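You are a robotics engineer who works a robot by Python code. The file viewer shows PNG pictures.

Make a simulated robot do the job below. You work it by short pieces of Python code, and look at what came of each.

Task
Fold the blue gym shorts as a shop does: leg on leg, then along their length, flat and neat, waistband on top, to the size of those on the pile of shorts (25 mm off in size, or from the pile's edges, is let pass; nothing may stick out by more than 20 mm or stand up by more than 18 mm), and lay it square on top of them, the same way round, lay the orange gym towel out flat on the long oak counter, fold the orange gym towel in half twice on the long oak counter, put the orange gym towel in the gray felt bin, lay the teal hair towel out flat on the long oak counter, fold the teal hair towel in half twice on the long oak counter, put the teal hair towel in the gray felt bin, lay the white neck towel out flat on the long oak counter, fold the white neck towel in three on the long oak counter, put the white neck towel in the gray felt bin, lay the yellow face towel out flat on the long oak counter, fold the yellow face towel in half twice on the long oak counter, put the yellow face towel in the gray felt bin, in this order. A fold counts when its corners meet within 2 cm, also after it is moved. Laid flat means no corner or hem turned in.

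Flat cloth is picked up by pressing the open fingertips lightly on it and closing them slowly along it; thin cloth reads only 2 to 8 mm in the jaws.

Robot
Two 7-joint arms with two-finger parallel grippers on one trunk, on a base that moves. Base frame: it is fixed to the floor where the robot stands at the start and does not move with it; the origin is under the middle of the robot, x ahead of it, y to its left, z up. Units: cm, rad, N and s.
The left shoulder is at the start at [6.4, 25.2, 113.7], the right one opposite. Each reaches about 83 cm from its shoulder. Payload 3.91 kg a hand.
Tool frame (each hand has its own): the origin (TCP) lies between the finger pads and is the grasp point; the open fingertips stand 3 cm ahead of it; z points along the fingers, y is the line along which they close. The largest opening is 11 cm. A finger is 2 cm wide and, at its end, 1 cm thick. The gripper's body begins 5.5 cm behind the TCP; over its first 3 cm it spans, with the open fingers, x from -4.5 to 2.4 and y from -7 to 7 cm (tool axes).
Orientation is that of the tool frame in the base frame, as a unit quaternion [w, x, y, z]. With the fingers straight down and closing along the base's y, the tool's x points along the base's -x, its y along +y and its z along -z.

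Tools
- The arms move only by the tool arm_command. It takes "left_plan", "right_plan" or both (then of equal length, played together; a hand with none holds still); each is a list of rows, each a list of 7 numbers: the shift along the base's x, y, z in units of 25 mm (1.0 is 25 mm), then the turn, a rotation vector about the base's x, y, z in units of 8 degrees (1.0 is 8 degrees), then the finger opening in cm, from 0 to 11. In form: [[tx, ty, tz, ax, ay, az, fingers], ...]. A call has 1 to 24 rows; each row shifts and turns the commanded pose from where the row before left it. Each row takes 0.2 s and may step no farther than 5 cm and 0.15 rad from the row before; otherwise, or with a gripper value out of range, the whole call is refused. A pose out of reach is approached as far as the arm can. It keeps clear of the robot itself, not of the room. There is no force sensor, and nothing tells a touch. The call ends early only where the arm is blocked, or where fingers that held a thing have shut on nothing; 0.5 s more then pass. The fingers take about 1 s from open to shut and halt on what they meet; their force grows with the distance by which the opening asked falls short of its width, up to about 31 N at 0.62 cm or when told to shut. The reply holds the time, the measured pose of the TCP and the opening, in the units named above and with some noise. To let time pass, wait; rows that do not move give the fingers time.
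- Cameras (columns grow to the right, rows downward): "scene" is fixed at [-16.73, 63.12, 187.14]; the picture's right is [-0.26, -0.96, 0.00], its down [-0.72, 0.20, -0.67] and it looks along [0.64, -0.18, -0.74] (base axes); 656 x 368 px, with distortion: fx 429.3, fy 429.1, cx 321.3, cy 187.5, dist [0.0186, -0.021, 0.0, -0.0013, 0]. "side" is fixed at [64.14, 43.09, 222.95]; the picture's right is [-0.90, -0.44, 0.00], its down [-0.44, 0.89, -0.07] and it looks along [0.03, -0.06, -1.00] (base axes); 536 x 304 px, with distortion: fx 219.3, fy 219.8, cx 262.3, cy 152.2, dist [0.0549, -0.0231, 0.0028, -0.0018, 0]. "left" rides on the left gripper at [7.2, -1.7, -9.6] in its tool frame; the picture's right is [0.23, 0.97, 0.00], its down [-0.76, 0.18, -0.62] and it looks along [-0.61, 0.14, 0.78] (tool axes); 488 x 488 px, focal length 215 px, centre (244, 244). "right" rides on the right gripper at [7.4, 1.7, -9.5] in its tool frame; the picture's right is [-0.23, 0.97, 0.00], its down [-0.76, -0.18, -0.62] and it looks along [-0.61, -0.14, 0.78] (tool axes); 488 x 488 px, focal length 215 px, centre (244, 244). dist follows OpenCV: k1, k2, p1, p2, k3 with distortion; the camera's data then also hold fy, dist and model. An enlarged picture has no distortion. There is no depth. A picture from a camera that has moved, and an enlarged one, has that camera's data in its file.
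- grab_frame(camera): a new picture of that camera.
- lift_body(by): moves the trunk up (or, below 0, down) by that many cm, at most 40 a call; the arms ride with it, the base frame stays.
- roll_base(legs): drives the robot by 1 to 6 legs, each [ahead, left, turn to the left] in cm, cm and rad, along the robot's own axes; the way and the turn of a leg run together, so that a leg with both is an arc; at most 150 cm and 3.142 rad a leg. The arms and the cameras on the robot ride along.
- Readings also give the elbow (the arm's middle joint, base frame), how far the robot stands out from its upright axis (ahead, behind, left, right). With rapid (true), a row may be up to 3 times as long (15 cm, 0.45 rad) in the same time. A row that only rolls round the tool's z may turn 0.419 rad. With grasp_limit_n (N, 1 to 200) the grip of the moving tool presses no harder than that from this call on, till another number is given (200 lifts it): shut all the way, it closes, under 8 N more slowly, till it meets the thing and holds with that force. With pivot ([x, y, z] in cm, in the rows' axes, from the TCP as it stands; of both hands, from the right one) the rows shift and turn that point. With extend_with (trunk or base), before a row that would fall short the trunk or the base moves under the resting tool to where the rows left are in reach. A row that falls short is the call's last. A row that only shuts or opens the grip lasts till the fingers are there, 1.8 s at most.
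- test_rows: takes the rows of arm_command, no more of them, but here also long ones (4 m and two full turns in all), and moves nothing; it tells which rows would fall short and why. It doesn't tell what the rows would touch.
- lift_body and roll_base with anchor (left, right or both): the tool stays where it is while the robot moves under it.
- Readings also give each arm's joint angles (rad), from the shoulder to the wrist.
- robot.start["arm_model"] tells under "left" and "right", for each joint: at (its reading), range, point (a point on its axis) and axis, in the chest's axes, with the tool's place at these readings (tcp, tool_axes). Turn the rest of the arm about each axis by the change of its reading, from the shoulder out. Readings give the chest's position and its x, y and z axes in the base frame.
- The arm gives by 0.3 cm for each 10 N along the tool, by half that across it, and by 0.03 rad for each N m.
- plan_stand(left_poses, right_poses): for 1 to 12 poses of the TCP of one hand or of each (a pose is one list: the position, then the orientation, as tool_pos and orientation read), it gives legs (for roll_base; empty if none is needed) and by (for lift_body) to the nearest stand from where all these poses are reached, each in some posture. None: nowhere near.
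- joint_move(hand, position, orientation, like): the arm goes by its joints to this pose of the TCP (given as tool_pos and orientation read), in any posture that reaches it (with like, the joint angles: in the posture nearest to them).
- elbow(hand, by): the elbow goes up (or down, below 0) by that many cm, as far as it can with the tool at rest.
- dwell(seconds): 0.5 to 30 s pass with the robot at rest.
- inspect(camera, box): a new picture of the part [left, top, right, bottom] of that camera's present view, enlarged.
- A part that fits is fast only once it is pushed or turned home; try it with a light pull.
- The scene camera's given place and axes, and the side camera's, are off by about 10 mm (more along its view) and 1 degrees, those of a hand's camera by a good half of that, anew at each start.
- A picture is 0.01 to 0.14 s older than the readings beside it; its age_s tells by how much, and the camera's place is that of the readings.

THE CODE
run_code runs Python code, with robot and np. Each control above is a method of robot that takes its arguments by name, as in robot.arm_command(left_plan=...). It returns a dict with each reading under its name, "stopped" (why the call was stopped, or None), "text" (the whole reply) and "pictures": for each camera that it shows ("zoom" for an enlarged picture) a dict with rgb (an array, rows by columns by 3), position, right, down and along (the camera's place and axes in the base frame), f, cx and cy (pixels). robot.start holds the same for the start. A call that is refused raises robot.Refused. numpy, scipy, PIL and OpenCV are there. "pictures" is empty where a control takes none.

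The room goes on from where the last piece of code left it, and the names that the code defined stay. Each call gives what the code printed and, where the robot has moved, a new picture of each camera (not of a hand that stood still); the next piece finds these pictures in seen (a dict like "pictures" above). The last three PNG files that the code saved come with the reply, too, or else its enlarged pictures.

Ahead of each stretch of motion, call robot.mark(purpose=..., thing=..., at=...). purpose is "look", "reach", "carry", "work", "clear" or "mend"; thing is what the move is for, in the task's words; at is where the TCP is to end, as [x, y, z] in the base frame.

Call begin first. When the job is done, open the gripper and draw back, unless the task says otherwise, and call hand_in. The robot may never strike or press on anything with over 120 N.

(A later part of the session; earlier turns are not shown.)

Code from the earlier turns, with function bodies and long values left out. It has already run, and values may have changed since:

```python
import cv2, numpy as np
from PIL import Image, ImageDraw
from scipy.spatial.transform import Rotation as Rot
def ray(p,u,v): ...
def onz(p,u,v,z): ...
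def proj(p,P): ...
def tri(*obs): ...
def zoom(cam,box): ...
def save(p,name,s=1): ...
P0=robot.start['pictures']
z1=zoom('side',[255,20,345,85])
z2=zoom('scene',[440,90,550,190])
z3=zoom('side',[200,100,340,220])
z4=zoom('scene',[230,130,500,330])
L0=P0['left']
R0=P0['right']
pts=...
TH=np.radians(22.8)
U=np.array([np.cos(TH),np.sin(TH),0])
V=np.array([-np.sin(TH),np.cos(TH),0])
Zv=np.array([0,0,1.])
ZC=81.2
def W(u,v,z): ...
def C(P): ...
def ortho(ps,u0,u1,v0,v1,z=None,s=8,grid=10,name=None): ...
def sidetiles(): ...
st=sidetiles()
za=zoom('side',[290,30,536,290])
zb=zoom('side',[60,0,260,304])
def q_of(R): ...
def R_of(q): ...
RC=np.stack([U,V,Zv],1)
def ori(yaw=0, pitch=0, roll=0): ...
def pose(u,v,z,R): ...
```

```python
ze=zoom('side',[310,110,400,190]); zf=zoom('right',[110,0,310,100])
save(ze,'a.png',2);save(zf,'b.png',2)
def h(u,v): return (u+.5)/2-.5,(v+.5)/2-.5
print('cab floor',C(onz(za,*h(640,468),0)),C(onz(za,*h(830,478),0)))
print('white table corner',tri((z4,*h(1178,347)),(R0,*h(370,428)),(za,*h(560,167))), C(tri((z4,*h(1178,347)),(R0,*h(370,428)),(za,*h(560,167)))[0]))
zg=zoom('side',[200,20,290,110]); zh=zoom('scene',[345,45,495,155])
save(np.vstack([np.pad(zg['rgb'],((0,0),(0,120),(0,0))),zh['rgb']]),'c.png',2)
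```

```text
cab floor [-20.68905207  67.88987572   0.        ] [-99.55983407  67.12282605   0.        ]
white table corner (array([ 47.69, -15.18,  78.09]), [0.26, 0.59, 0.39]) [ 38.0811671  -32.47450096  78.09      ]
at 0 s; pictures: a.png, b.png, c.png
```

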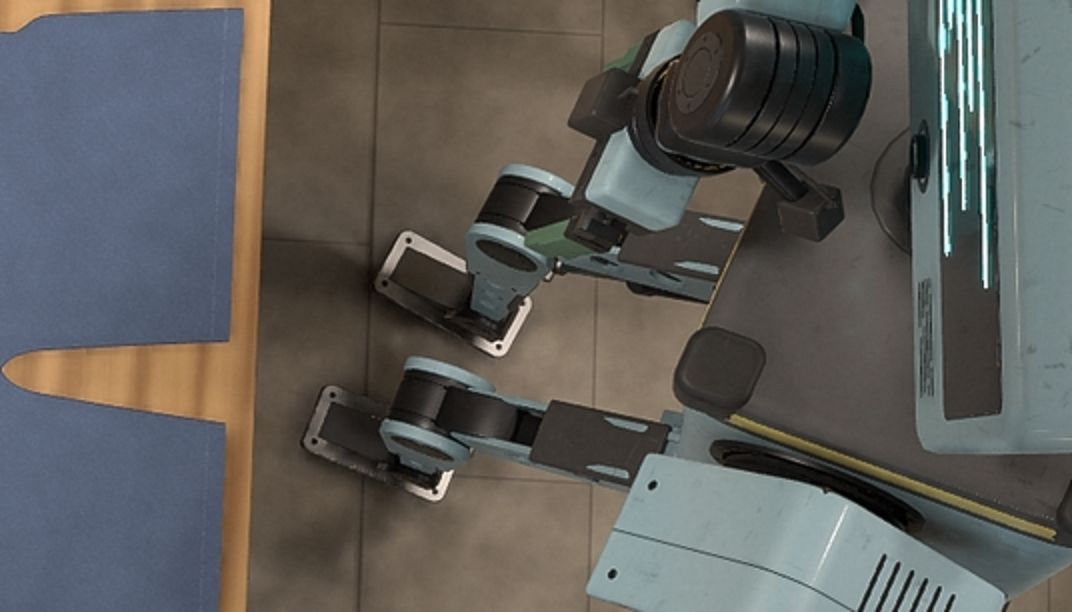

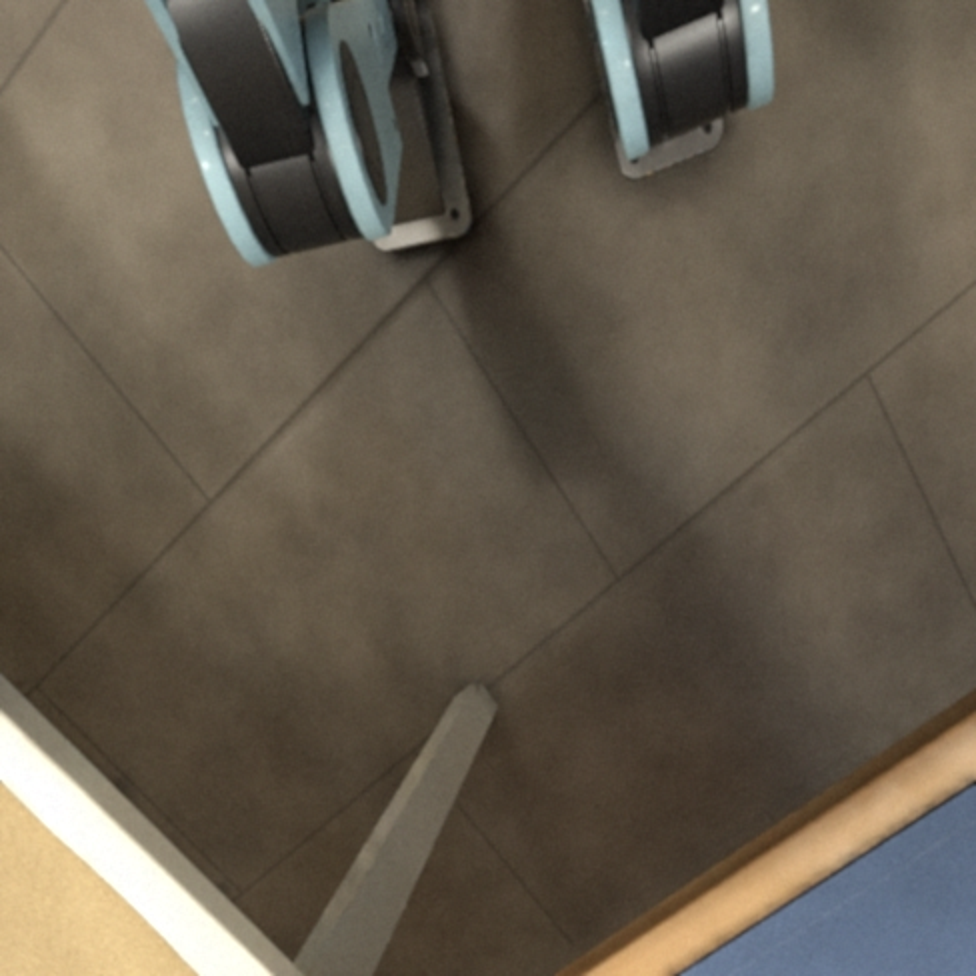

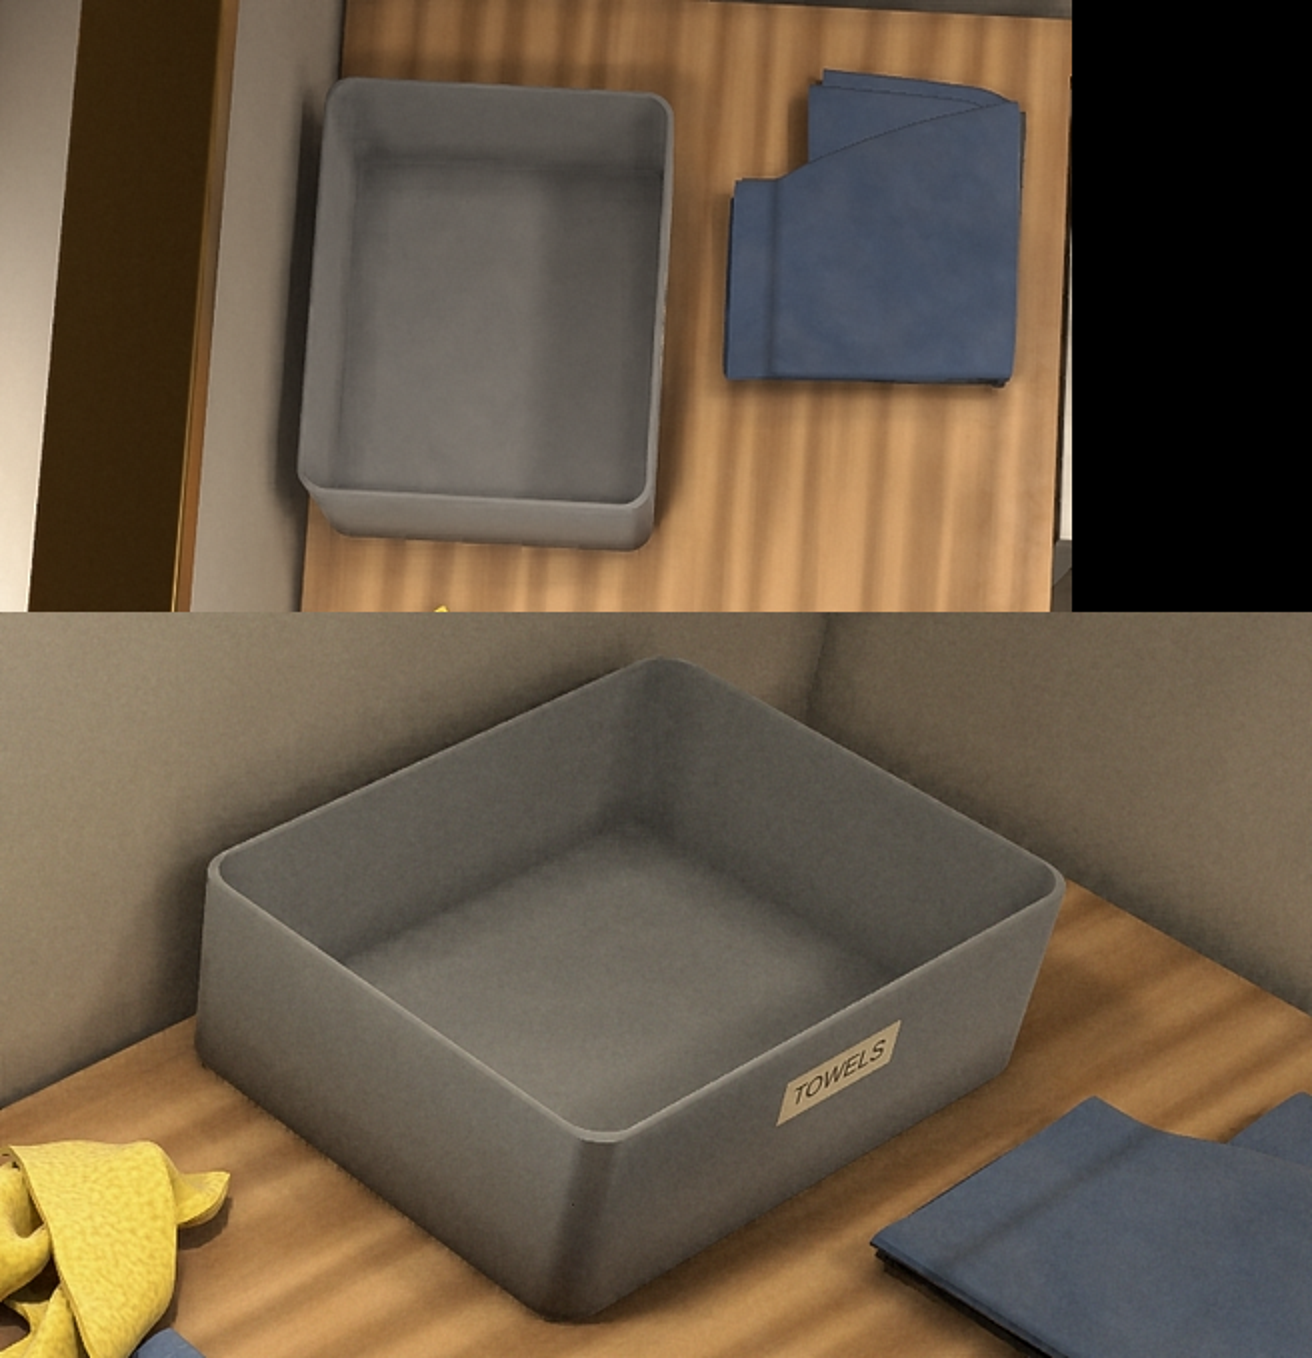

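```python
import time
for n,a,b in [('NL',(643,497),(602,1138)),('FL',(304,482),(213,868)),('NR',(666,99),(1061,877)),('FR',(337,83),(664,657))]:
    X,e=tri((zg,*h(*a)),(zh,*h(b[0],b[1]-612))); print(n,C(X).round(1),e)
print('knee R',tri((ze,*h(488,198)),(zf,*h(300,250))))
print('toe R',onz(ze,*h(375,285),1),onz(zf,*h(468,228),1))
print('chest corner',tri((ze,*h(718,370)),(z4,*h(1245,415))))
AM=robot.start['arm_model']
class Arm:
    def __init__(s,m):
        s.at=np.array(m['at']);s.rng=np.array(m['range']);s.pt=np.array(m['point'],float);s.ax=np.array(m['axis'],float);s.ax/=np.linalg.norm(s.ax,axis=1)[:,None]
        s.tcp=np.array(m['tcp'],float);s.R=np.array(m['tool_axes'],float).T
        s.K=[np.array([[0,-a[2],a[1]],[a[2],0,-a[0]],[-a[1],a[0],0]]) for a in s.ax]
    def fk(s,q):
        R=np.eye(3);t=np.zeros(3);ps=[];ax=[]
        for i in range(7):
            ps.append(R@s.pt[i]+t);ax.append(R@s.ax[i])
            d=q[i]-s.at[i];K=s.K[i];Ri=np.eye(3)+np.sin(d)*K+(1-np.cos(d))*K@K
            t=t+R@(s.pt[i]-Ri@s.pt[i]);R=R@Ri
        return R@s.tcp+t,R@s.R,np.array(ps),np.array(ax)
    def ik(s,p,Rt,q0,it=60,mg=0.03):
        q=np.array(q0,float);mid=s.rng.mean(1);half=(s.rng[:,1]-s.rng[:,0])/2
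        for k in range(it):
            P,R,ps,ax=s.fk(q)
            e=np.r_[(p-P)/30,Rot.from_matrix(Rt@R.T).as_rotvec()]
            if np.linalg.norm(e)<1e-3 and k>3: break
            J=np.vstack([np.cross(ax,P-ps).T/30,ax.T])
            x=(q-mid)/half; w=1/(1+ (np.abs(x)**8)*20)
            Jp=(w[:,None]*J.T)@np.linalg.inv(J@(w[:,None]*J.T)+1e-3*np.eye(6))
            dq=Jp@e+(np.eye(7)-Jp@J)@(-0.1*x**5)
            n=np.abs(dq).max()
            if n>0.3: dq*=0.3/n
            q=np.clip(q+dq,s.rng[:,0]+mg,s.rng[:,1]-mg)
        P,R,ps,ax=s.fk(q)
        return q,np.linalg.norm(p-P),np.linalg.norm(Rot.from_matrix(Rt@R.T).as_rotvec()),ps
ARM={k:Arm(AM[k]) for k in('left','right')}
for k in ARM:
    P,R,ps,ax=ARM[k].fk(robot.start[k+'_joint angles']); Rc=np.array(robot.start['chest axes']).T; pc=np.array(robot.start['chest position'])
    print(k,pc+Rc@P,robot.start[k+'_tool_pos'],pc+Rc@ps[3],np.linalg.norm(ps[3]-ps[1]),np.linalg.norm(ps[5]-ps[3]),np.linalg.norm(P-ps[5]))
t=robot.test_rows(left_plan=[[16,8,-10,0,0,0,5]]);print(t)
```

```text
NL [ 79.4 -29.1  93.9] [0.19, 0.19]
FL [108.7 -28.7  94.2] [0.38, 0.38]
NR [ 79.5 -65.2  93.8] [0.26, 0.26]
FR [108.7 -64.9  93.8] [0.25, 0.25]
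knee R (array([ 12.1 , -13.  ,  41.36]), [1.28, 1.28])
toe R [ 8.665885   -6.80450547  1.        ] [ 9.98856703 -8.79515778  1.        ]
chest corner (array([ 17.77,  15.35, 121.17]), [0.37, 0.37])
left [ 34.71237976  48.31379122 111.51993329] [34.71, 48.35, 111.48] [  4.75914593  55.25283714 128.19642586] 33.41041415873941 30.864430674290663 18.993169825045833
right [ 29.55020038   5.21670188 118.65542426] [29.59, 5.2, 118.64] [ 34.00293274 -24.70457614 132.46818011] 33.40985812601051 30.86002918550203 19.01210666950336
{'stopped': None, 'text': 'left hand would fall short: row 1 (row 1: the arm is stretched; short by 19.1 cm and 0.0 rad; no clear posture reaches the last pose from here; it does with the base 14.1 cm ahead and 14.1 to the left and the trunk moved by -15.0; with extend_with the robot looks for a place from which the rows are in reach)', 'left hand would fall short': 'row 1 (row 1: the arm is stretched; short by 19.1 cm and 0.0 rad; no clear posture reaches the last pose from here; it does with the base 14.1 cm ahead and 14.1 to the left and the trunk moved by -15.0; with extend_with the robot looks for a place from which the rows are in reach)', 'pictures': {}}
at 0 s; pictures: scene, side
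```

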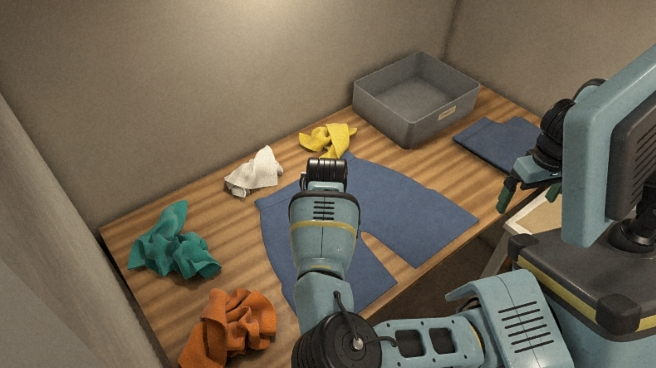

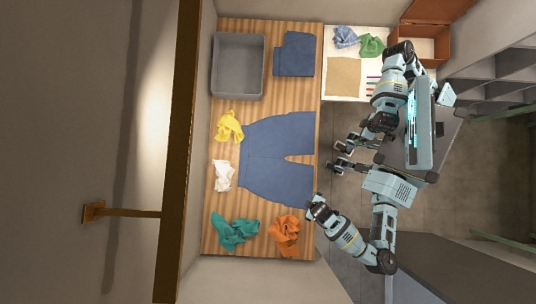

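```python
from scipy.spatial.transform import Slerp
S={}; CMD={}; LOG=[]
def upd(r,sync=()):
    for k,v in r.items():
        if k not in('pictures','text'): S[k]=v
    for hd in sync:
        CMD[hd]=[np.array(S[hd+'_tool_pos'],float),R_of(S[hd+'_orientation']),CMD[hd][2] if hd in CMD else S[hd+'_gripper_width']]
upd(robot.start,('left','right'))
def wp(u,v,z,R,g): return [W(u,v,z),R,g]
def seg_n(a,b,step,ang):
    return max(1,int(np.ceil(np.linalg.norm(b[0]-a[0])/step-1e-6)),int(np.ceil(np.linalg.norm(Rot.from_matrix(b[1]@a[1].T).as_rotvec())/ang-1e-6)))
def interp(a,b,n):
    rv=Rot.from_matrix(b[1]@a[1].T).as_rotvec()
    return [[a[0]+(b[0]-a[0])*i/n,Rot.from_rotvec(rv*i/n).as_matrix()@a[1],a[2]+(b[2]-a[2])*i/n] for i in range(1,n+1)]
def dense(left=None,right=None,step=4.5,ang=0.14,ns=None,start=None):
    st=start or CMD; hs={k:w for k,w in(('left',left),('right',right)) if w is not None}
    out={k:[] for k in hs}; cur={k:st[k] for k in hs}; N=max(len(w) for w in hs.values())
    for i in range(N):
        nx={k:(w[i] if i<len(w) and w[i] is not None else cur[k]) for k,w in hs.items()}
        sp=step[i] if isinstance(step,(list,tuple)) else step
        n=max(seg_n(cur[k],nx[k],sp,ang) for k in hs)
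        if ns and ns[i]: n=max(n,ns[i])
        for k in hs: out[k]+=interp(cur[k],nx[k],n); cur[k]=nx[k]
    return out
def rows_of(path,a):
    rows=[]
    for b in path:
        rows.append([float(x) for x in np.r_[(b[0]-a[0])/2.5,Rot.from_matrix(b[1]@a[1].T).as_rotvec()/np.radians(8),np.clip(b[2],0,11)]]); a=b
    return rows
def cstate(hd):
    p=C(S[hd+'_tool_pos']); return '%s uvz %s g %.2f err %s elbow %s'%(hd,p.round(2),S[hd+'_gripper_width'],(p-C(CMD[hd][0])).round(2),C(S[hd+'_elbow']).round(0))
PICS=[]
def play(d,quiet=False,**kw):
    N=len(next(iter(d.values()))); nch=int(np.ceil(N/24)); sz=int(np.ceil(N/nch))
    for i in range(0,N,sz):
        args={k+'_plan':rows_of(p[i:i+sz],CMD[k]) for k,p in d.items()}
        r=robot.arm_command(**args,**kw); upd(r)
        for k,p in d.items(): CMD[k]=list(p[i:i+sz][-1])
        PICS.append(r['pictures']); LOG.append(r['text'])
        if r['stopped'] or 'short' in r['text']:
            print('STOPPED',r['stopped'],r['text']); upd(r,tuple(d)); raise RuntimeError('stopped')
    if not quiet:
        for k in d: print('t %.1f'%S['time'],cstate(k))
    return r
def go(left=None,right=None,step=4.5,ang=0.14,ns=None,quiet=False,**kw): return play(dense(left,right,step,ang,ns),quiet,**kw)
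def base_now():
    x,y,hd=S['robot x, y, heading']; return np.array([x,y,0.]),hd
def stand_T(u,v,hdeg):
    # transform taking world poses, for a robot at this stand, to the equal poses for the robot as it stands now
    b,hn=base_now(); Rz=Rot.from_euler('z',hn-(TH+np.radians(hdeg))).as_matrix(); o=W(u,v,0)
    return lambda w:[Rz@(w[0]-o)+b,Rz@w[1],w[2]]
def test(left=None,right=None,stand=None,full=False):
    T=stand_T(*stand) if stand else (lambda w:w)
    args={}
    N=max(len(x) for x in(left,right) if x)
    for k,w in(('left',left),('right',right)):
        if w:
            ww=[];last=CMD[k]
            for i in range(N):
                if i<len(w) and w[i] is not None: last=T(w[i])
                ww.append(last)
            args[k+'_plan']=rows_of(ww,CMD[k])
    t=robot.test_rows(**args)['text']
    return t if full else ' | '.join(l[:170] for l in t.split('\n'))
def mark(p,thing,w): robot.mark(purpose=p,thing=thing,at=[float(x) for x in (w[0] if isinstance(w,list) else w)])
VF=8.3
def arc(u,r,phi,R,g,z0=84.3,k=0.65): return wp(u,VF+r*np.cos(np.radians(phi)),z0+k*r*np.sin(np.radians(phi)),R,g)
t0=time.time()
for stand in [(24,26,-5),(24,20,0),(20,25,-15),(26,30,0),(22,15,-15)]:
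  for yl,yr in [(-90,90),(90,90),(-90,-90)]:
    sl=-np.sign(yl); sr=-np.sign(yr)
    Lp=[wp(85,27,95,ori(yl,20*sl),5)]+[arc(85,18.7,ph,ori(yl,sl*p),0) for ph,p in[(0,20),(45,5),(90,-15),(135,-35),(180,-50)]]
    Rp=[wp(49,37.5,95,ori(yr,0),5)]+[arc(49,29.2,ph,ori(yr,sr*p),0) for ph,p in[(0,0),(45,-10),(90,-25),(135,-40),(180,-50)]]
    print(stand,yl,yr,test(Lp,Rp,stand))
print(time.time()-t0)
```

```text
(24, 26, -5) -90 90 left hand would fall short: row 1, 2, 3, 4, 5, 6 (row 1: joint 2 at its end (1 is at the shoulder); short by 7.5 cm and 0.209 rad; no clear posture reaches the last pose  | right hand would fall short: row 1, 2, 3, 4, 5, 6 (row 1: the arm would meet the robot's body; short by 17.9 cm and 1.152 rad; another posture of the arm reaches the last
(24, 26, -5) 90 90 left hand would fall short: row 1, 2, 3, 4, 5, 6 (row 1: joint 2 at its end (1 is at the shoulder); short by 8.4 cm and 0.262 rad; no clear posture reaches the last pose  | right hand would fall short: row 1, 2, 3, 4, 5, 6 (row 1: the arm would meet the robot's body; short by 17.9 cm and 1.152 rad; another posture of the arm reaches the last
(24, 26, -5) -90 -90 left hand would fall short: row 1, 2, 3, 4, 5, 6 (row 1: joint 2 at its end (1 is at the shoulder); short by 7.5 cm and 0.209 rad; no clear posture reaches the last pose  | right hand would fall short: row 1, 2, 3, 4, 5, 6 (row 1: the arm would meet the robot's body; short by 17.0 cm and 0.977 rad; another posture of the arm reaches the last
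(24, 20, 0) -90 90 left hand would fall short: row 1, 2, 3, 4, 5, 6 (row 1: joint 2 at its end (1 is at the shoulder); short by 7.4 cm and 0.227 rad; no clear posture reaches the last pose  | right hand would fall short: row 1, 2, 3, 4, 5, 6 (row 1: the arm would meet the robot's body; short by 18.6 cm and 1.082 rad; another posture of the arm reaches the last
(24, 20, 0) 90 90 left hand would fall short: row 1, 2, 3, 4, 5, 6 (row 1: joint 2 at its end (1 is at the shoulder); short by 8.5 cm and 0.244 rad; no clear posture reaches the last pose  | right hand would fall short: row 1, 2, 3, 4, 5, 6 (row 1: the arm would meet the robot's body; short by 18.6 cm and 1.082 rad; another posture of the arm reaches the last
(24, 20, 0) -90 -90 left hand would fall short: row 1, 2, 3, 4, 5, 6 (row 1: joint 2 at its end (1 is at the shoulder); short by 7.4 cm and 0.227 rad; no clear posture reaches the last pose  | right hand would fall short: row 1, 2, 4, 5, 6 (row 1: the arm would meet the robot's body; short by 7.3 cm and 0.419 rad; another posture of the arm reaches the last pos
(20, 25, -15) -90 90 left hand would fall short: row 2, 3, 4, 5, 6 (row 2: joint 1, 2 at its end (1 is at the shoulder); short by 1.2 cm and 0.0 rad; no clear posture reaches the last pose fr | right hand would fall short: row 1, 2, 3, 4, 5, 6 (row 1: the arm would meet the robot's body; short by 19.3 cm and 1.257 rad; another posture of the arm reaches the last
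(20, 25, -15) 90 90 left hand would fall short: row 2, 3, 4, 5, 6 (row 2: joint 1, 2 at its end (1 is at the shoulder); short by 1.2 cm and 0.0 rad; no clear posture reaches the last pose fr | right hand would fall short: row 1, 2, 3, 4, 5, 6 (row 1: the arm would meet the robot's body; short by 19.3 cm and 1.257 rad; another posture of the arm reaches the last
(20, 25, -15) -90 -90 left hand would fall short: row 2, 3, 4, 5, 6 (row 2: joint 1, 2 at its end (1 is at the shoulder); short by 1.2 cm and 0.0 rad; no clear posture reaches the last pose fr | right hand would fall short: row 1, 2, 3 (row 1: the arm would meet the robot's body; short by 18.6 cm and 0.873 rad; another posture of the arm reaches the last pose; wi
(26, 30, 0) -90 90 left hand would fall short: row 1, 2, 3, 4, 5, 6 (row 1: joint 2 at its end (1 is at the shoulder); short by 15.0 cm and 0.401 rad; no clear posture reaches the last pose | right hand would fall short: row 1, 2, 3, 4, 5, 6 (row 1: the arm would meet the robot's body; short by 17.4 cm and 1.117 rad; another posture of the arm reaches the last
(26, 30, 0) 90 90 left hand would fall short: row 1, 2, 3, 4, 5, 6 (row 1: joint 2 at its end (1 is at the shoulder); short by 16.4 cm and 0.436 rad; no clear posture reaches the last pose | right hand would fall short: row 1, 2, 3, 4, 5, 6 (row 1: the arm would meet the robot's body; short by 17.4 cm and 1.117 rad; another posture of the arm reaches the last
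(26, 30, 0) -90 -90 left hand would fall short: row 1, 2, 3, 4, 5, 6 (row 1: joint 2 at its end (1 is at the shoulder); short by 15.0 cm and 0.401 rad; no clear posture reaches the last pose | right hand would fall short: row 1, 2, 3, 4, 5, 6 (row 1: the arm would meet the robot's body; short by 16.8 cm and 1.065 rad; another posture of the arm reaches the last
(22, 15, -15) -90 90 left hand would fall short: row 4, 5, 6 (row 4: joint 1, 2 at its end (1 is at the shoulder); short by 11.9 cm and 0.297 rad; no clear posture reaches the last pose from  | right hand would fall short: row 1, 2, 3, 4, 5, 6 (row 1: the arm would meet the robot's body; short by 24.7 cm and 1.309 rad; another posture of the arm reaches the last
(22, 15, -15) 90 90 left hand would fall short: row 4, 5, 6 (row 4: joint 2 at its end (1 is at the shoulder); short by 11.9 cm and 0.297 rad; no clear posture reaches the last pose from her | right hand would fall short: row 1, 2, 3, 4, 5, 6 (row 1: the arm would meet the robot's body; short by 24.7 cm and 1.309 rad; another posture of the arm reaches the last
(22, 15, -15) -90 -90 left hand would fall short: row 4, 5, 6 (row 4: joint 1, 2 at its end (1 is at the shoulder); short by 11.9 cm and 0.297 rad; no clear posture reaches the last pose from  | right hand would fall short: row 1, 2, 3, 4, 5, 6 (row 1: the arm would meet the robot's body; short by 24.4 cm and 0.925 rad; another posture of the arm reaches the last
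11.475943088531494
at 0 s; pictures: scene, side
```

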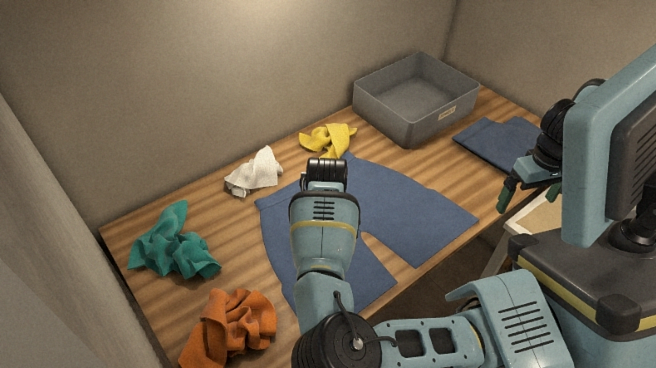

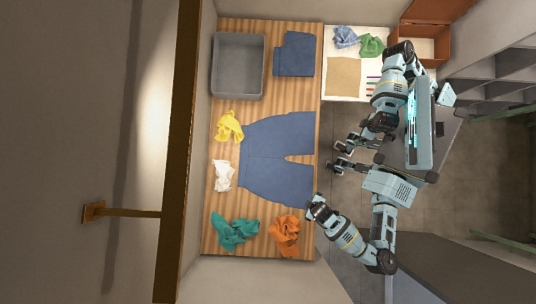

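```python
def fkb(a,q):
    n=len(q);R=np.tile(np.eye(3),(n,1,1));t=np.zeros((n,3));ps=[];ax=[]
    for i in range(7):
        ps.append(R@a.pt[i]+t);ax.append(R@a.ax[i])
        d=(q[:,i]-a.at[i])[:,None,None];K=a.K[i];Ri=np.eye(3)+np.sin(d)*K+(1-np.cos(d))*(K@K)
        t=t+np.einsum('nij,nj->ni',R,a.pt[i]-Ri@a.pt[i]);R=R@Ri
    return R@a.tcp+t,R@a.R,np.stack(ps,1),np.stack(ax,1)
def ikb(a,p,Rt,q,it=40,mg=0.04):
    q=q.copy()
    for k in range(it):
        P,R,ps,ax=fkb(a,q)
        e=np.c_[(p-P)/30,Rot.from_matrix(Rt@R.transpose(0,2,1)).as_rotvec()]
        J=np.concatenate([np.cross(ax,P[:,None]-ps)/30,ax],2).transpose(0,2,1)
        w=np.ones_like(q)
        for _ in range(2):
            JW=J*w[:,None,:]
            dq=np.einsum('nji,nj->ni',JW,np.linalg.solve(JW@J.transpose(0,2,1)+2e-3*np.eye(6),e[...,None])[...,0])
            w=np.where(((q<=a.rng[:,0]+mg+1e-6)&(dq<0))|((q>=a.rng[:,1]-mg-1e-6)&(dq>0)),0,w)
        dq*=np.minimum(1,0.4/np.maximum(np.abs(dq).max(1,keepdims=True),1e-9))
        q=np.clip(q+dq,a.rng[:,0]+mg,a.rng[:,1]-mg)
    P,R,ps,ax=fkb(a,q)
    return q,np.linalg.norm(p-P,axis=1),np.linalg.norm(Rot.from_matrix(Rt@R.transpose(0,2,1)).as_rotvec(),axis=1),ps,P
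def boxd(p,lo,hi): return np.linalg.norm(np.maximum(np.maximum(np.array(lo)-p,p-np.array(hi)),0),axis=-1)
def clear_body(ps,P):
    pts=[(ps[:,3]+(ps[:,1]-ps[:,3])*s,4.5) for s in(0,.25,.5)]+[(ps[:,3]+(ps[:,5]-ps[:,3])*s,6.5) for s in(.25,.5,.75,1)]+[(ps[:,5]+(P-ps[:,5])*s,6.5) for s in(.5,)]+[(P,4)]
    return np.min([np.minimum(boxd(p,[-14,-16,-28],[11,16,12]),boxd(p,[-8,-20,20],[14,20,60]))-r for p,r in pts],0)
def chest_rel():
    b,hn=base_now();Rz=Rot.from_euler('z',-hn).as_matrix()
    return Rz@(np.array(S['chest position'])-b),Rz@np.array(S['chest axes']).T
SEEDS={'left':[[.78,2.02,-.11,1.97,2.05,-1.6,.32],[1.3,.6,.9,1.2,0,1.,0],[2.6,.07,1.35,1.77,.95,1.69,1.35],[1.3,.3,-.9,1.2,0,-1.,0],[1.,.6,.6,1.2,1.5,-1.,0]]}
SEEDS['right']=[[q[0],q[1],-q[2],q[3],-q[4],q[5],-q[6]] for q in SEEDS['left']]
def reach(hd,p,Rt,ch=None):
    # p,Rt in robot frame
    pc,Rc=ch or chest_rel(); pl=(p-pc)@Rc; Rl=Rc.T@Rt; best=np.full(len(p),-99.);bq=np.zeros((len(p),7))
    for s in SEEDS[hd]:
        q,ep,er,ps,P=ikb(ARM[hd],pl,Rl,np.tile(s,(len(p),1)).astype(float))
        el=(ps[:,3]@Rc.T+pc)[:,2]
        sc=np.where((ep<.3)&(er<.02),np.minimum(clear_body(ps,P),el-92),-50-ep)
        m=sc>best;best[m]=sc[m];bq[m]=q[m]
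    return best,bq
xs=np.arange(15,91,5);ys=np.arange(60,-41,-5)
X,Y=np.meshgrid(xs,ys,indexing='ij')
for nm,R in[('vert',ori(0,0)),('pitch30',ori(0,30)),('pitch50',ori(0,50)),('fingers to right 40',ori(-90,40)),('fingers to left 45',ori(-90,-45))]:
    p=np.c_[X.ravel(),Y.ravel(),np.full(X.size,84.)]
    b,q=reach('left',p,np.tile(RC.T@R,(len(p),1,1)));b=b.reshape(X.shape)
    print(nm);print('    '+''.join('%4d'%y for y in ys))
    for i in range(len(xs))[::-1]:
        if (b[i]>-50).any(): print('%3d '%xs[i]+''.join('   #' if x>0 else('   c' if x>-50 else '   .') for x in b[i]))
save(np.zeros((8,8,3),np.uint8),'n.png')
```

```text
vert
      60  55  50  45  40  35  30  25  20  15  10   5   0  -5 -10 -15 -20 -25 -30 -35 -40
 65    .   .   .   #   #   #   #   #   #   #   #   #   .   .   .   .   .   .   .   .   .
 60    .   #   #   #   #   #   #   #   #   #   #   #   #   #   .   .   .   .   .   .   .
 55    #   #   #   #   #   #   #   #   #   #   #   #   #   #   #   .   .   .   .   .   .
 50    #   #   #   #   #   #   #   #   #   #   #   #   #   #   #   #   .   .   .   .   .
 45    #   #   #   #   #   #   #   #   #   #   #   #   #   #   #   #   .   .   .   .   .
 40    #   #   #   #   #   #   #   #   #   #   #   #   #   #   #   #   .   .   .   .   .
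 35    #   #   #   #   #   #   #   #   #   #   #   #   #   #   #   #   #   .   .   .   .
 30    #   #   #   #   #   #   #   .   #   #   #   #   #   #   #   #   #   .   .   .   .
 25    #   #   #   #   .   .   .   .   .   .   #   #   #   #   #   #   .   .   .   .   .
 20    #   #   #   .   .   .   .   .   .   .   .   #   #   #   #   #   .   .   .   .   .
 15    #   #   #   .   .   .   .   .   .   .   .   .   c   c   c   c   .   .   .   .   .
pitch30
      60  55  50  45  40  35  30  25  20  15  10   5   0  -5 -10 -15 -20 -25 -30 -35 -40
 75    .   .   .   #   #   #   #   #   #   #   #   #   .   .   .   .   .   .   .   .   .
 70    .   #   #   #   #   #   #   #   #   #   #   #   #   #   .   .   .   .   .   .   .
 65    #   #   #   #   #   #   #   #   c   c   c   #   #   #   #   .   .   .   .   .   .
 60    #   #   #   #   #   #   #   #   #   c   c   c   c   c   #   #   .   .   .   .   .
 55    #   #   #   #   #   #   #   #   #   c   c   c   c   c   c   #   .   .   .   .   .
 50    #   #   #   #   #   #   #   #   #   #   c   c   c   c   c   c   .   .   .   .   .
 45    #   #   #   #   #   #   #   #   #   #   c   c   c   c   c   c   #   .   .   .   .
 40    #   #   #   #   #   #   #   #   #   #   c   c   c   c   c   c   #   .   .   .   .
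 35    #   #   #   #   #   .   .   .   .   .   c   c   c   c   c   c   .   .   .   .   .
 30    #   #   #   #   .   .   .   .   .   .   .   c   c   c   c   .   .   .   .   .   .
 25    #   #   #   .   .   .   .   .   .   .   .   .   c   c   c   .   .   .   .   .   .
 20    #   #   #   .   .   .   .   .   .   .   .   .   c   c   c   .   .   .   .   .   .
 15    #   #   #   .   .   .   .   .   .   .   .   .   c   c   c   c   .   .   .   .   .
pitch50
      60  55  50  45  40  35  30  25  20  15  10   5   0  -5 -10 -15 -20 -25 -30 -35 -40
 80    .   .   .   .   #   #   #   #   #   #   #   .   .   .   .   .   .   .   .   .   .
 75    .   #   #   #   #   #   #   #   #   #   #   #   #   .   .   .   .   .   .   .   .
 70    #   #   #   #   #   #   #   c   c   c   c   c   #   #   #   .   .   .   .   .   .
 65    #   #   #   #   #   #   #   #   c   c   c   c   c   c   #   .   .   .   .   .   .
 60    #   #   #   #   #   #   #   #   #   c   c   c   c   c   c   #   .   .   .   .   .
 55    #   #   #   #   #   #   #   #   #   c   c   c   c   c   c   c   .   .   .   .   .
 50    #   #   #   #   #   #   #   #   #   c   c   c   c   c   c   c   #   .   .   .   .
 45    #   #   #   #   #   #   #   c   #   c   c   c   c   c   c   c   #   .   .   .   .
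 40    #   #   #   #   #   #   #   .   c   c   c   c   c   c   c   c   #   .   .   .   .
 35    #   #   #   #   #   .   .   .   .   .   c   c   c   c   c   c   .   .   .   .   .
 30    #   #   #   #   .   .   .   .   .   .   .   c   c   c   c   c   .   .   .   .   .
 25    #   #   #   #   .   .   .   .   .   .   .   c   c   c   c   c   .   .   .   .   .
 20    #   #   #   .   .   .   .   .   .   .   .   c   c   c   c   c   .   .   .   .   .
 15    #   #   #   #   .   .   .   .   .   .   .   c   c   c   c   c   .   .   .   .   .
fingers to right 40
      60  55  50  45  40  35  30  25  20  15  10   5   0  -5 -10 -15 -20 -25 -30 -35 -40
 65    .   .   .   .   .   #   #   #   #   #   #   #   #   #   .   .   .   .   .   .   .
 60    .   .   .   #   #   #   #   #   #   #   #   #   #   #   #   #   .   .   .   .   .
 55    .   .   #   #   #   #   #   #   #   #   #   #   #   #   #   #   #   .   .   .   .
 50    .   #   #   #   #   #   #   #   #   #   #   #   #   #   #   #   #   #   .   .   .
 45    #   #   #   #   #   #   #   #   #   #   #   #   c   c   c   c   c   #   #   .   .
 40    #   #   #   #   #   #   #   #   #   #   #   #   c   c   c   #   #   c   #   .   .
 35    #   #   #   #   #   #   #   #   #   #   #   c   c   c   c   #   #   #   #   .   .
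 30    #   #   #   #   #   #   #   #   #   #   #   c   c   c   c   #   #   #   #   .   .
 25    #   #   #   #   #   #   #   #   .   .   .   .   c   c   c   c   c   c   #   .   .
 20    #   #   #   #   #   #   #   .   .   .   .   .   .   c   c   c   c   c   c   .   .
 15    #   #   #   #   #   #   .   .   .   .   .   .   .   .   c   c   c   c   c   .   .
fingers to left 45
      60  55  50  45  40  35  30  25  20  15  10   5   0  -5 -10 -15 -20 -25 -30 -35 -40
 65    .   #   #   #   #   #   #   #   #   .   .   .   .   .   .   .   .   .   .   .   .
 60    #   #   #   #   #   #   #   #   #   #   #   .   .   .   .   .   .   .   .   .   .
 55    #   #   #   #   #   #   #   #   #   #   #   #   .   .   .   .   .   .   .   .   .
 50    #   #   #   #   #   #   #   #   #   #   #   #   #   .   .   .   .   .   .   .   .
 45    #   #   #   #   #   #   #   #   #   #   #   #   #   .   .   .   .   .   .   .   .
 40    #   #   #   #   #   #   #   #   #   #   #   #   #   .   .   .   .   .   .   .   .
 35    #   #   #   #   #   #   #   #   #   #   #   #   #   .   .   .   .   .   .   .   .
 30    #   #   #   #   #   #   #   #   #   #   #   #   #   .   .   .   .   .   .   .   .
 25    #   #   #   .   .   .   #   #   #   #   #   #   #   .   .   .   .   .   .   .   .
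 20    #   #   .   .   .   .   .   .   #   #   #   #   #   .   .   .   .   .   .   .   .
 15    #   .   .   .   .   .   .   .   #   c   c   c   .   .   .   .   .   .   .   .   .
at 0 s; pictures: n.png
```

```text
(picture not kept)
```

```python
pc,Rc=chest_rel()
for hd,y in(('left',20),('right',-20)):
    for s in SEEDS[hd]:
        q,ep,er,ps=ARM[hd].ik((np.array([50,y,84.])-pc)@Rc,Rc.T@RC.T@ori(0,0),s)
        print(hd,q.round(2),round(ep,2),(Rc@ps[3]+pc).round(0))
rng=np.random.default_rng(0)
def reach2(hd,p,Rt,ns=10,ch=None):
    pc,Rc=ch or chest_rel(); n=len(p); a=ARM[hd]
    pl=np.repeat((p-pc)@Rc,ns,0); Rl=np.repeat(Rc.T@Rt,ns,0)
    q0=np.array(SEEDS[hd],float)[np.arange(n*ns)%4]+rng.normal(0,.4,(n*ns,7))
    q,ep,er,ps,P=ikb(a,pl,Rl,np.clip(q0,a.rng[:,0]+.05,a.rng[:,1]-.05),it=30,mg=0.06)
    el=(ps[:,3]@Rc.T+pc)[:,2]
    sc=np.where((ep<.3)&(er<.02)&(q[:,3]>0.3),np.minimum(clear_body(ps,P),el-92),-50-ep).reshape(n,ns)
    return sc.max(1),q.reshape(n,ns,7)[np.arange(n),sc.argmax(1)]
def stand_scores(stands,hd,ws):
    p=[];Rt=[]
    for u,v,hdeg in stands:
        Rz=Rot.from_euler('z',-(TH+np.radians(hdeg))).as_matrix();o=W(u,v,0)
        for w in ws: p.append(Rz@(w[0]-o));Rt.append(Rz@w[1])
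    b,q=reach2(hd,np.array(p),np.array(Rt),ns=8)
    return b.reshape(len(stands),len(ws)).min(1)
stands=[(u,v,hh) for u in(14,18,22,26) for v in range(-5,56,5) for hh in(-60,-45,-30,-15,0)]
t0=time.time()
def show(nm,L,Rr):
    a=stand_scores(stands,'left',L);b=stand_scores(stands,'right',Rr);m=np.minimum(a,b)
    print(nm,[(stands[i],round(float(m[i]),1)) for i in np.argsort(-m)[:14] if m[i]>-4])
show('pick tilt20',[wp(86,26.5,84,ori(-90,20),0)],[wp(48.5,37.3,84,ori(-90,0),0)])
show('pick vert',[wp(86,26.5,84,ori(-90,0),0)],[wp(48.5,37.3,84,ori(-90,0),0)])
show('release',[wp(86,-10,85,ori(-90,-40),0)],[wp(48.5,-21,85,ori(-90,-50),0)])
print(time.time()-t0)
```

```text
left [-0.95  2.51  1.04  1.76  1.61 -1.12  1.08] 0.04 [ 34.  43. 116.]
left [ 2.54 -0.37  2.54  1.84  1.24  0.74  2.33] 13.29 [ 35.  15. 127.]
left [ 2.54 -0.37  2.54  1.84  1.24  0.74  2.33] 13.29 [ 35.  15. 127.]
left [ 1.55  0.68 -1.23  1.76  1.21 -1.65  0.99] 0.02 [ 31.  44. 102.]
left [ 1.53  0.68 -1.21  1.76  1.19 -1.66  0.99] 0.02 [ 31.  44. 101.]
right [-0.52  2.54  0.04  1.88 -2.83 -0.27 -0.08] 12.39 [ 31. -44. 126.]
right [ 1.53  0.69 -1.2   1.76  1.19 -1.67  0.98] 0.02 [ 31. -44. 101.]
right [ 1.98  0.71 -1.81  1.76 -1.67  1.31 -2.07] 0.01 [ 33. -45. 111.]
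right [ 1.   -0.37  0.27  1.77 -0.63 -1.98 -0.4 ] 5.67 [ 24. -14.  88.]
right [ 1.   -0.37  0.27  1.77 -0.63 -1.98 -0.4 ] 5.67 [ 24. -14.  88.]
pick tilt20 [((22, 50, -30), 7.6), ((18, 50, -30), 7.2), ((22, 55, -30), 7.1), ((22, 55, -45), 7.1), ((26, 50, -30), 7.0), ((26, 55, -45), 6.5), ((18, 55, -45), 6.1), ((22, 45, -30), 6.0), ((18, 45, -30), 6.0), ((26, 50, -45), 5.3), ((18, 35, -15), 5.3), ((22, 50, -45), 5.1), ((26, 45, -15), 5.1), ((14, 45, -30), 5.0)]
pick vert [((26, 50, -30), 7.0), ((26, 55, -45), 6.8), ((18, 45, -30), 6.2), ((18, 55, -45), 6.1), ((22, 50, -30), 6.1), ((22, 55, -45), 6.0), ((26, 55, -60), 5.0), ((26, 45, -30), 4.7), ((18, 50, -45), 4.6), ((22, 50, -45), 4.6), ((26, 50, -45), 4.6), ((22, 45, -30), 4.0), ((26, 30, 0), 4.0), ((26, 25, 0), 3.9)]
release [((26, 5, -45), 12.2), ((22, 5, -45), 11.6), ((26, 0, -45), 11.5), ((22, 0, -45), 11.2), ((26, -5, -45), 10.8), ((22, -5, -45), 10.5), ((18, 5, -45), 10.2), ((18, 0, -45), 10.1), ((22, -5, -30), 9.7), ((26, 10, -45), 9.6), ((26, 15, -60), 9.5), ((26, 5, -60), 9.3), ((18, -5, -45), 9.2), ((26, 20, -60), 8.7)]
2.4180729389190674
at 0 s; pictures: none, as the robot has not moved
```

```python
SEEDS['left']=[[1.53,.68,-1.21,1.76,1.19,-1.66,.99],[2.2,.3,-1.5,1.2,1.7,-1.5,1.],[1.3,1.4,-.6,1.8,1.8,-1.5,.3],[1.5,.1,-.6,1.0,.6,-1.5,0]]
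SEEDS['right']=SEEDS['left']
def lean(R,deg,ax=None):
    # lean fingers towards +u by deg
    return Rot.from_rotvec(-V*np.radians(deg)).as_matrix()@R
stands=[(u,v,hh) for u in(18,21,24,27) for v in range(-4,53,4) for hh in(-45,-35,-25,-15,-5)]
def sc2(L,Rr): return np.minimum(stand_scores(stands,'left',L),stand_scores(stands,'right',Rr))
a=sc2([wp(85,27.3,84,ori(-90,15),0)],[wp(49,37.8,84,ori(-90,0),0)])
b=sc2([wp(84,-11,85.5,lean(ori(-90,-25),15),0)],[wp(50,-21,85.5,ori(-90,-45),0)])
for hh in(-45,-35,-25,-15,-5):
    for u in(18,21,24,27):
        print(hh,u,'pick',[s[1] for s,x in zip(stands,a) if s[0]==u and s[2]==hh and x>2],'rel',[s[1] for s,x in zip(stands,b) if s[0]==u and s[2]==hh and x>2])
save(np.zeros((8,8,3),np.uint8),'n.png')
```

```text
-45 18 pick [44, 48, 52] rel [-4, 0, 4, 8, 12, 16]
-45 21 pick [44, 48, 52] rel [-4, 0, 4, 8, 12, 16]
-45 24 pick [44, 48, 52] rel [-4, 0, 4, 8, 12, 16, 20]
-45 27 pick [48, 52] rel [-4, 0, 4, 8, 12, 16, 20]
-35 18 pick [40, 44, 48, 52] rel [-4, 0, 4, 8]
-35 21 pick [36, 40, 44, 48, 52] rel [-4, 0, 4, 8, 12]
-35 24 pick [44, 48, 52] rel [-4, 0, 4, 8, 12]
-35 27 pick [48, 52] rel [-4, 0, 4, 8, 12, 16]
-25 18 pick [36, 40, 44, 48] rel [-4, 0, 4]
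-25 21 pick [48, 52] rel [-4, 0, 4]
-25 24 pick [52] rel [-4, 0, 4, 8]
-25 27 pick [] rel [-4, 0, 4, 8]
-15 18 pick [] rel [-4]
-15 21 pick [44] rel [-4, 0]
-15 24 pick [] rel [-4, 0]
-15 27 pick [] rel [-4, 0, 4]
-5 18 pick [] rel []
-5 21 pick [] rel []
-5 24 pick [] rel [-4]
-5 27 pick [] rel []
at 0 s; pictures: n.png
```

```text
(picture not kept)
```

```python
stands=[(u,v,hh) for u in(16,19,22,25) for v in range(-14,35,4) for hh in(-5,5,15,25,35)]
a=sc2([wp(49,37.8,84,ori(-90,30),0)],[wp(85,27.3,84,ori(90,0),0)])
b=sc2([wp(50,-21,85.5,ori(-90,0),0)],[wp(84,-11,85.5,lean(ori(90,40),15),0)])
for hh in(-5,5,15,25,35):
    for u in(16,19,22,25):
        print(hh,u,'pick',[s[1] for s,x in zip(stands,a) if s[0]==u and s[2]==hh and x>2],'rel',[s[1] for s,x in zip(stands,b) if s[0]==u and s[2]==hh and x>2])
save(np.zeros((8,8,3),np.uint8),'n.png')
```

```text
-5 16 pick [] rel [-14, -10, -6, -2]
-5 19 pick [] rel [-14, -10, -6, -2]
-5 22 pick [] rel [-14, -10, -6, -2]
-5 25 pick [] rel [-14, -10, -6, -2]
5 16 pick [34] rel [-14, -10, -6]
5 19 pick [26, 30, 34] rel [-14, -10, -6]
5 22 pick [26, 30, 34] rel [-14, -10, -6]
5 25 pick [34] rel [-14, -10, -6]
15 16 pick [22, 26, 30, 34] rel [-14]
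15 19 pick [18, 22, 26, 30, 34] rel [-14, -10]
15 22 pick [14, 18, 22, 26, 30, 34] rel [-14, -10]
15 25 pick [10, 14, 18, 22, 26, 30, 34] rel [-14, -10]
25 16 pick [14, 18, 22, 26, 30, 34] rel []
25 19 pick [10, 14, 18, 22, 26, 30, 34] rel []
25 22 pick [6, 10, 14, 18, 22, 26, 30, 34] rel []
25 25 pick [2, 6, 10, 14, 18, 22, 26, 30, 34] rel []
35 16 pick [6, 10, 14, 18, 22, 26, 30, 34] rel []
35 19 pick [2, 6, 10, 14, 18, 22, 26, 30, 34] rel []
35 22 pick [2, 6, 10, 14, 18, 22, 26, 30, 34] rel []
35 25 pick [-2, 2, 6, 10, 14, 18, 22, 26, 30, 34] rel []
at 0 s; pictures: n.png
```

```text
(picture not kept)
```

```python
za=zoom('side',[270,200,460,304]); zb=zoom('scene',[0,60,260,368])
def bright(p,g=0.6): return (255*(p['rgb']/255.)**g).astype(np.uint8)
save(bright(za),'a.png',2);save(bright(zb),'b.png',2)
def stand_q(stand,hd,ws,q0):
    u,v,hdeg=stand;Rz=Rot.from_euler('z',-(TH+np.radians(hdeg))).as_matrix();o=W(u,v,0);pc,Rc=chest_rel();out=[]
    for w in ws:
        q0,ep,er,ps=ARM[hd].ik((Rz@(w[0]-o)-pc)@Rc,Rc.T@Rz@w[1],q0)
        print(hd,q0.round(2),round(ep,1),round(er,2),'elbow',C(Rz.T@(Rc@ps[3]+pc)+o).round(0),'clear',clear_body(ps[None],((Rz@(w[0]-o)-pc)@Rc)[None]).round(1)); out.append(q0)
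    return out
for st_ in[(21,23,8),(22,16,15)]:
    stand_q(st_,'left',[wp(49,37.8,98,ori(-90,30),0),wp(49,37.8,84,ori(-90,30),0)],S['left_joint angles'])
    stand_q(st_,'right',[wp(85,27.3,95,ori(90,0),0),wp(85,27.3,84,ori(90,0),0)],SEEDS['right'][1])
```

```text
left [-0.59  2.26  1.06  2.48  1.81 -0.74 -0.25] 1.3 0.03 elbow [ 41.  76. 124.] clear [6.3]
left [-0.88  2.42  0.78  2.4   1.17 -0.5   0.01] 0.0 0.0 elbow [ 46.  73. 117.] clear [13.3]
right [ 2.07  0.04 -1.64  0.79  1.64 -1.55 -0.68] 0.0 0.0 elbow [ 63.   5. 115.] clear [5.6]
right [ 1.88 -0.   -1.64  0.69  1.52 -1.4  -0.73] 0.0 0.0 elbow [ 63.   7. 108.] clear [5.8]
left [-0.42  2.24  0.83  2.42  2.09 -0.73 -0.72] 0.0 0.0 elbow [ 33.  71. 126.] clear [7.9]
left [-0.77  2.37  0.67  2.32  1.61 -0.44 -0.56] 0.0 0.0 elbow [ 39.  70. 120.] clear [15.5]
right [ 2.07  0.07 -1.64  0.84  1.64 -1.54 -0.55] 0.0 0.0 elbow [ 66.   3. 115.] clear [6.1]
right [ 1.88  0.03 -1.64  0.74  1.52 -1.4  -0.59] 0.0 0.0 elbow [ 66.   4. 108.] clear [6.2]
at 0 s; pictures: a.png, b.png
```

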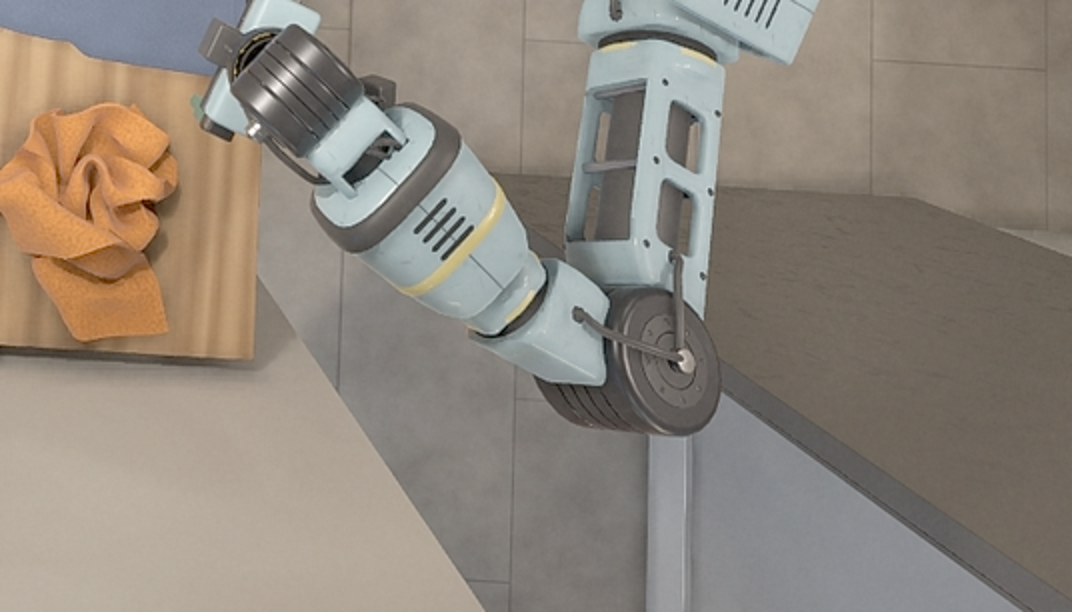

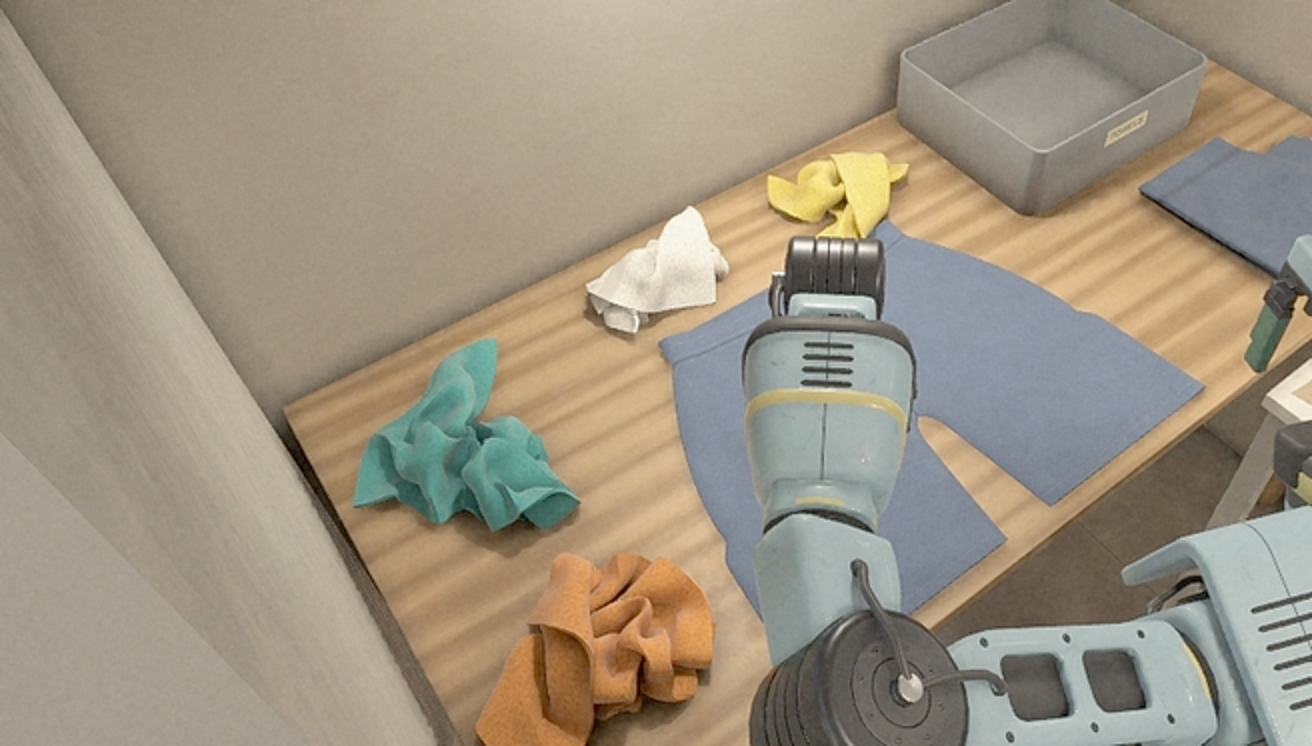

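```python
for px in[(258,275),(485,610)]:
    o,d=ray(za,*h(*px)); s=(71-o@V)/(d@V); print('wall edge',C(o+s*d).round(1))
print('cab corner',C(onz(za,*h(492,176),0)).round(1),C(onz(za,*h(648,500),0)).round(1))
A_=(22,10,21);B_=(21,-7,8)
def ride(w,A,B):
    Rz=Rot.from_euler('z',np.radians(B[2]-A[2])).as_matrix(); return [Rz@(w[0]-W(A[0],A[1],0))+W(B[0],B[1],0),Rz@w[1],w[2]]
L1=[wp(49,37.8,97,ori(-90,25),5),wp(49,37.8,84,ori(-90,25),5),wp(50.5,33,92,ori(-90,20),0),wp(50.5,23,99,ori(-86,12),0)]
R1=[wp(85,27.3,95,ori(-90,0),5),wp(85,27.3,84,ori(-90,0),5),wp(83.5,26,89,ori(-90,0),0),wp(83.5,23.5,93,ori(-84,-10),0)]
print(C(ride(L1[-1],A_,B_)[0]),C(ride(R1[-1],A_,B_)[0]))
L2=[wp(50.5,-12,96,ori(-90,0),0),wp(50,-21,86,ori(-90,-10),0)]
R2=[wp(83.5,-9,90,ori(-90,-25),0),wp(84,-11,85.5,lean(ori(-90,-40),10),0)]
print(test(L1+[ride(w,B_,A_) for w in L2],None,A_,full=True))
q=stand_q(A_,'left',L1,S['left_joint angles']);q=stand_q(B_,'left',L2,q[-1])
q=stand_q(A_,'right',R1,SEEDS['right'][1]);qR=q[0];q=stand_q(B_,'right',R2,q[-1])
save(np.zeros((8,8,3),np.uint8),'n.png')
```

```text
wall edge [32.2 71.  50.1]
wall edge [ 32.3  71.  122.8]
cab corner [-19.8  68.2   0. ] [-48.  120.3   0. ]
[51.69391055 -0.74429421 99.        ] [83.96059822 -7.68049397 93.        ]
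left hand would fall short: row 4, 5, 6 (row 4: joint 2 at its end (1 is at the shoulder); short by 4.9 cm and 0.07 rad; no clear posture reaches the last pose from here; it does with the base -7.1 cm ahead and -7.1 to the left; it does with the tool turned by [-0.262, 0.035, 0.0] rad about the base axes; with extend_with the robot looks for a place from which the rows are in reach)
left [-0.46  2.27  0.84  2.29  2.12 -0.86 -0.91] 0.0 0.0 elbow [ 28.  65. 126.] clear [9.8]
left [-0.77  2.37  0.72  2.2   1.8  -0.6  -0.85] 0.0 0.0 elbow [ 34.  65. 120.] clear [15.5]
left [-0.76  2.42  1.05  2.28  1.78 -0.89 -0.56] 0.0 0.0 elbow [ 35.  64. 121.] clear [10.8]
left [-0.86  2.54  1.48  2.27  1.76 -1.23 -0.05] 5.6 0.18 elbow [ 39.  61. 120.] clear [5.2]
left [-0.96  2.54  1.51  2.19  1.65 -1.43  0.48] 21.0 0.62 elbow [ 50.  39. 118.] clear [8.1]
left [-1.12  2.54  1.37  2.1   1.51 -1.56  0.77] 35.0 0.98 elbow [ 50.  39. 113.] clear [13.5]
right [ 2.09  0.05 -1.69  0.74  1.69 -1.53  2.63] 0.0 0.0 elbow [ 67.   2. 115.] clear [5.7]
right [ 1.9  -0.   -1.69  0.63  1.58 -1.39  2.57] 0.0 0.0 elbow [ 66.   3. 109.] clear [5.8]
right [ 2.02  0.13 -1.76  0.91  1.68 -1.41  2.71] 0.0 0.0 elbow [ 68.  -0. 113.] clear [7.1]
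right [ 2.07  0.33 -1.7   1.17  1.73 -1.32  2.64] 0.0 0.0 elbow [ 70.  -7. 114.] clear [9.8]
right [ 1.92  0.49 -1.56  1.27  1.77 -1.15  2.42] 0.0 0.0 elbow [ 63. -40. 110.] clear [12.1]
right [ 1.7   0.64 -1.44  1.37  1.75 -0.84  2.18] 0.0 0.0 elbow [ 60. -45. 105.] clear [14.2]
at 0 s; pictures: scene, side, n.png
```

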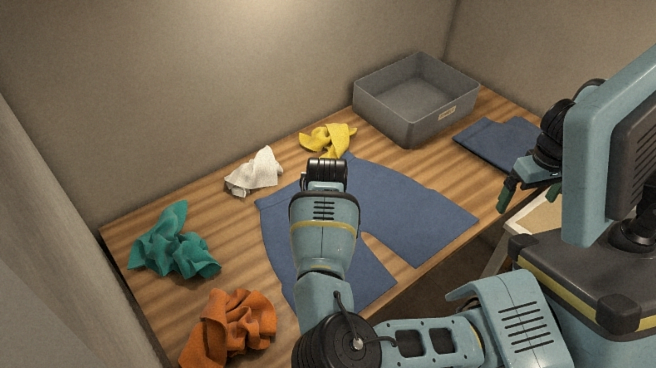

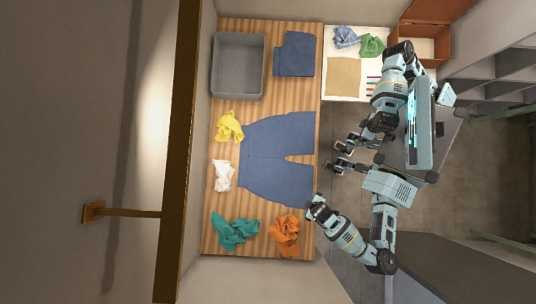

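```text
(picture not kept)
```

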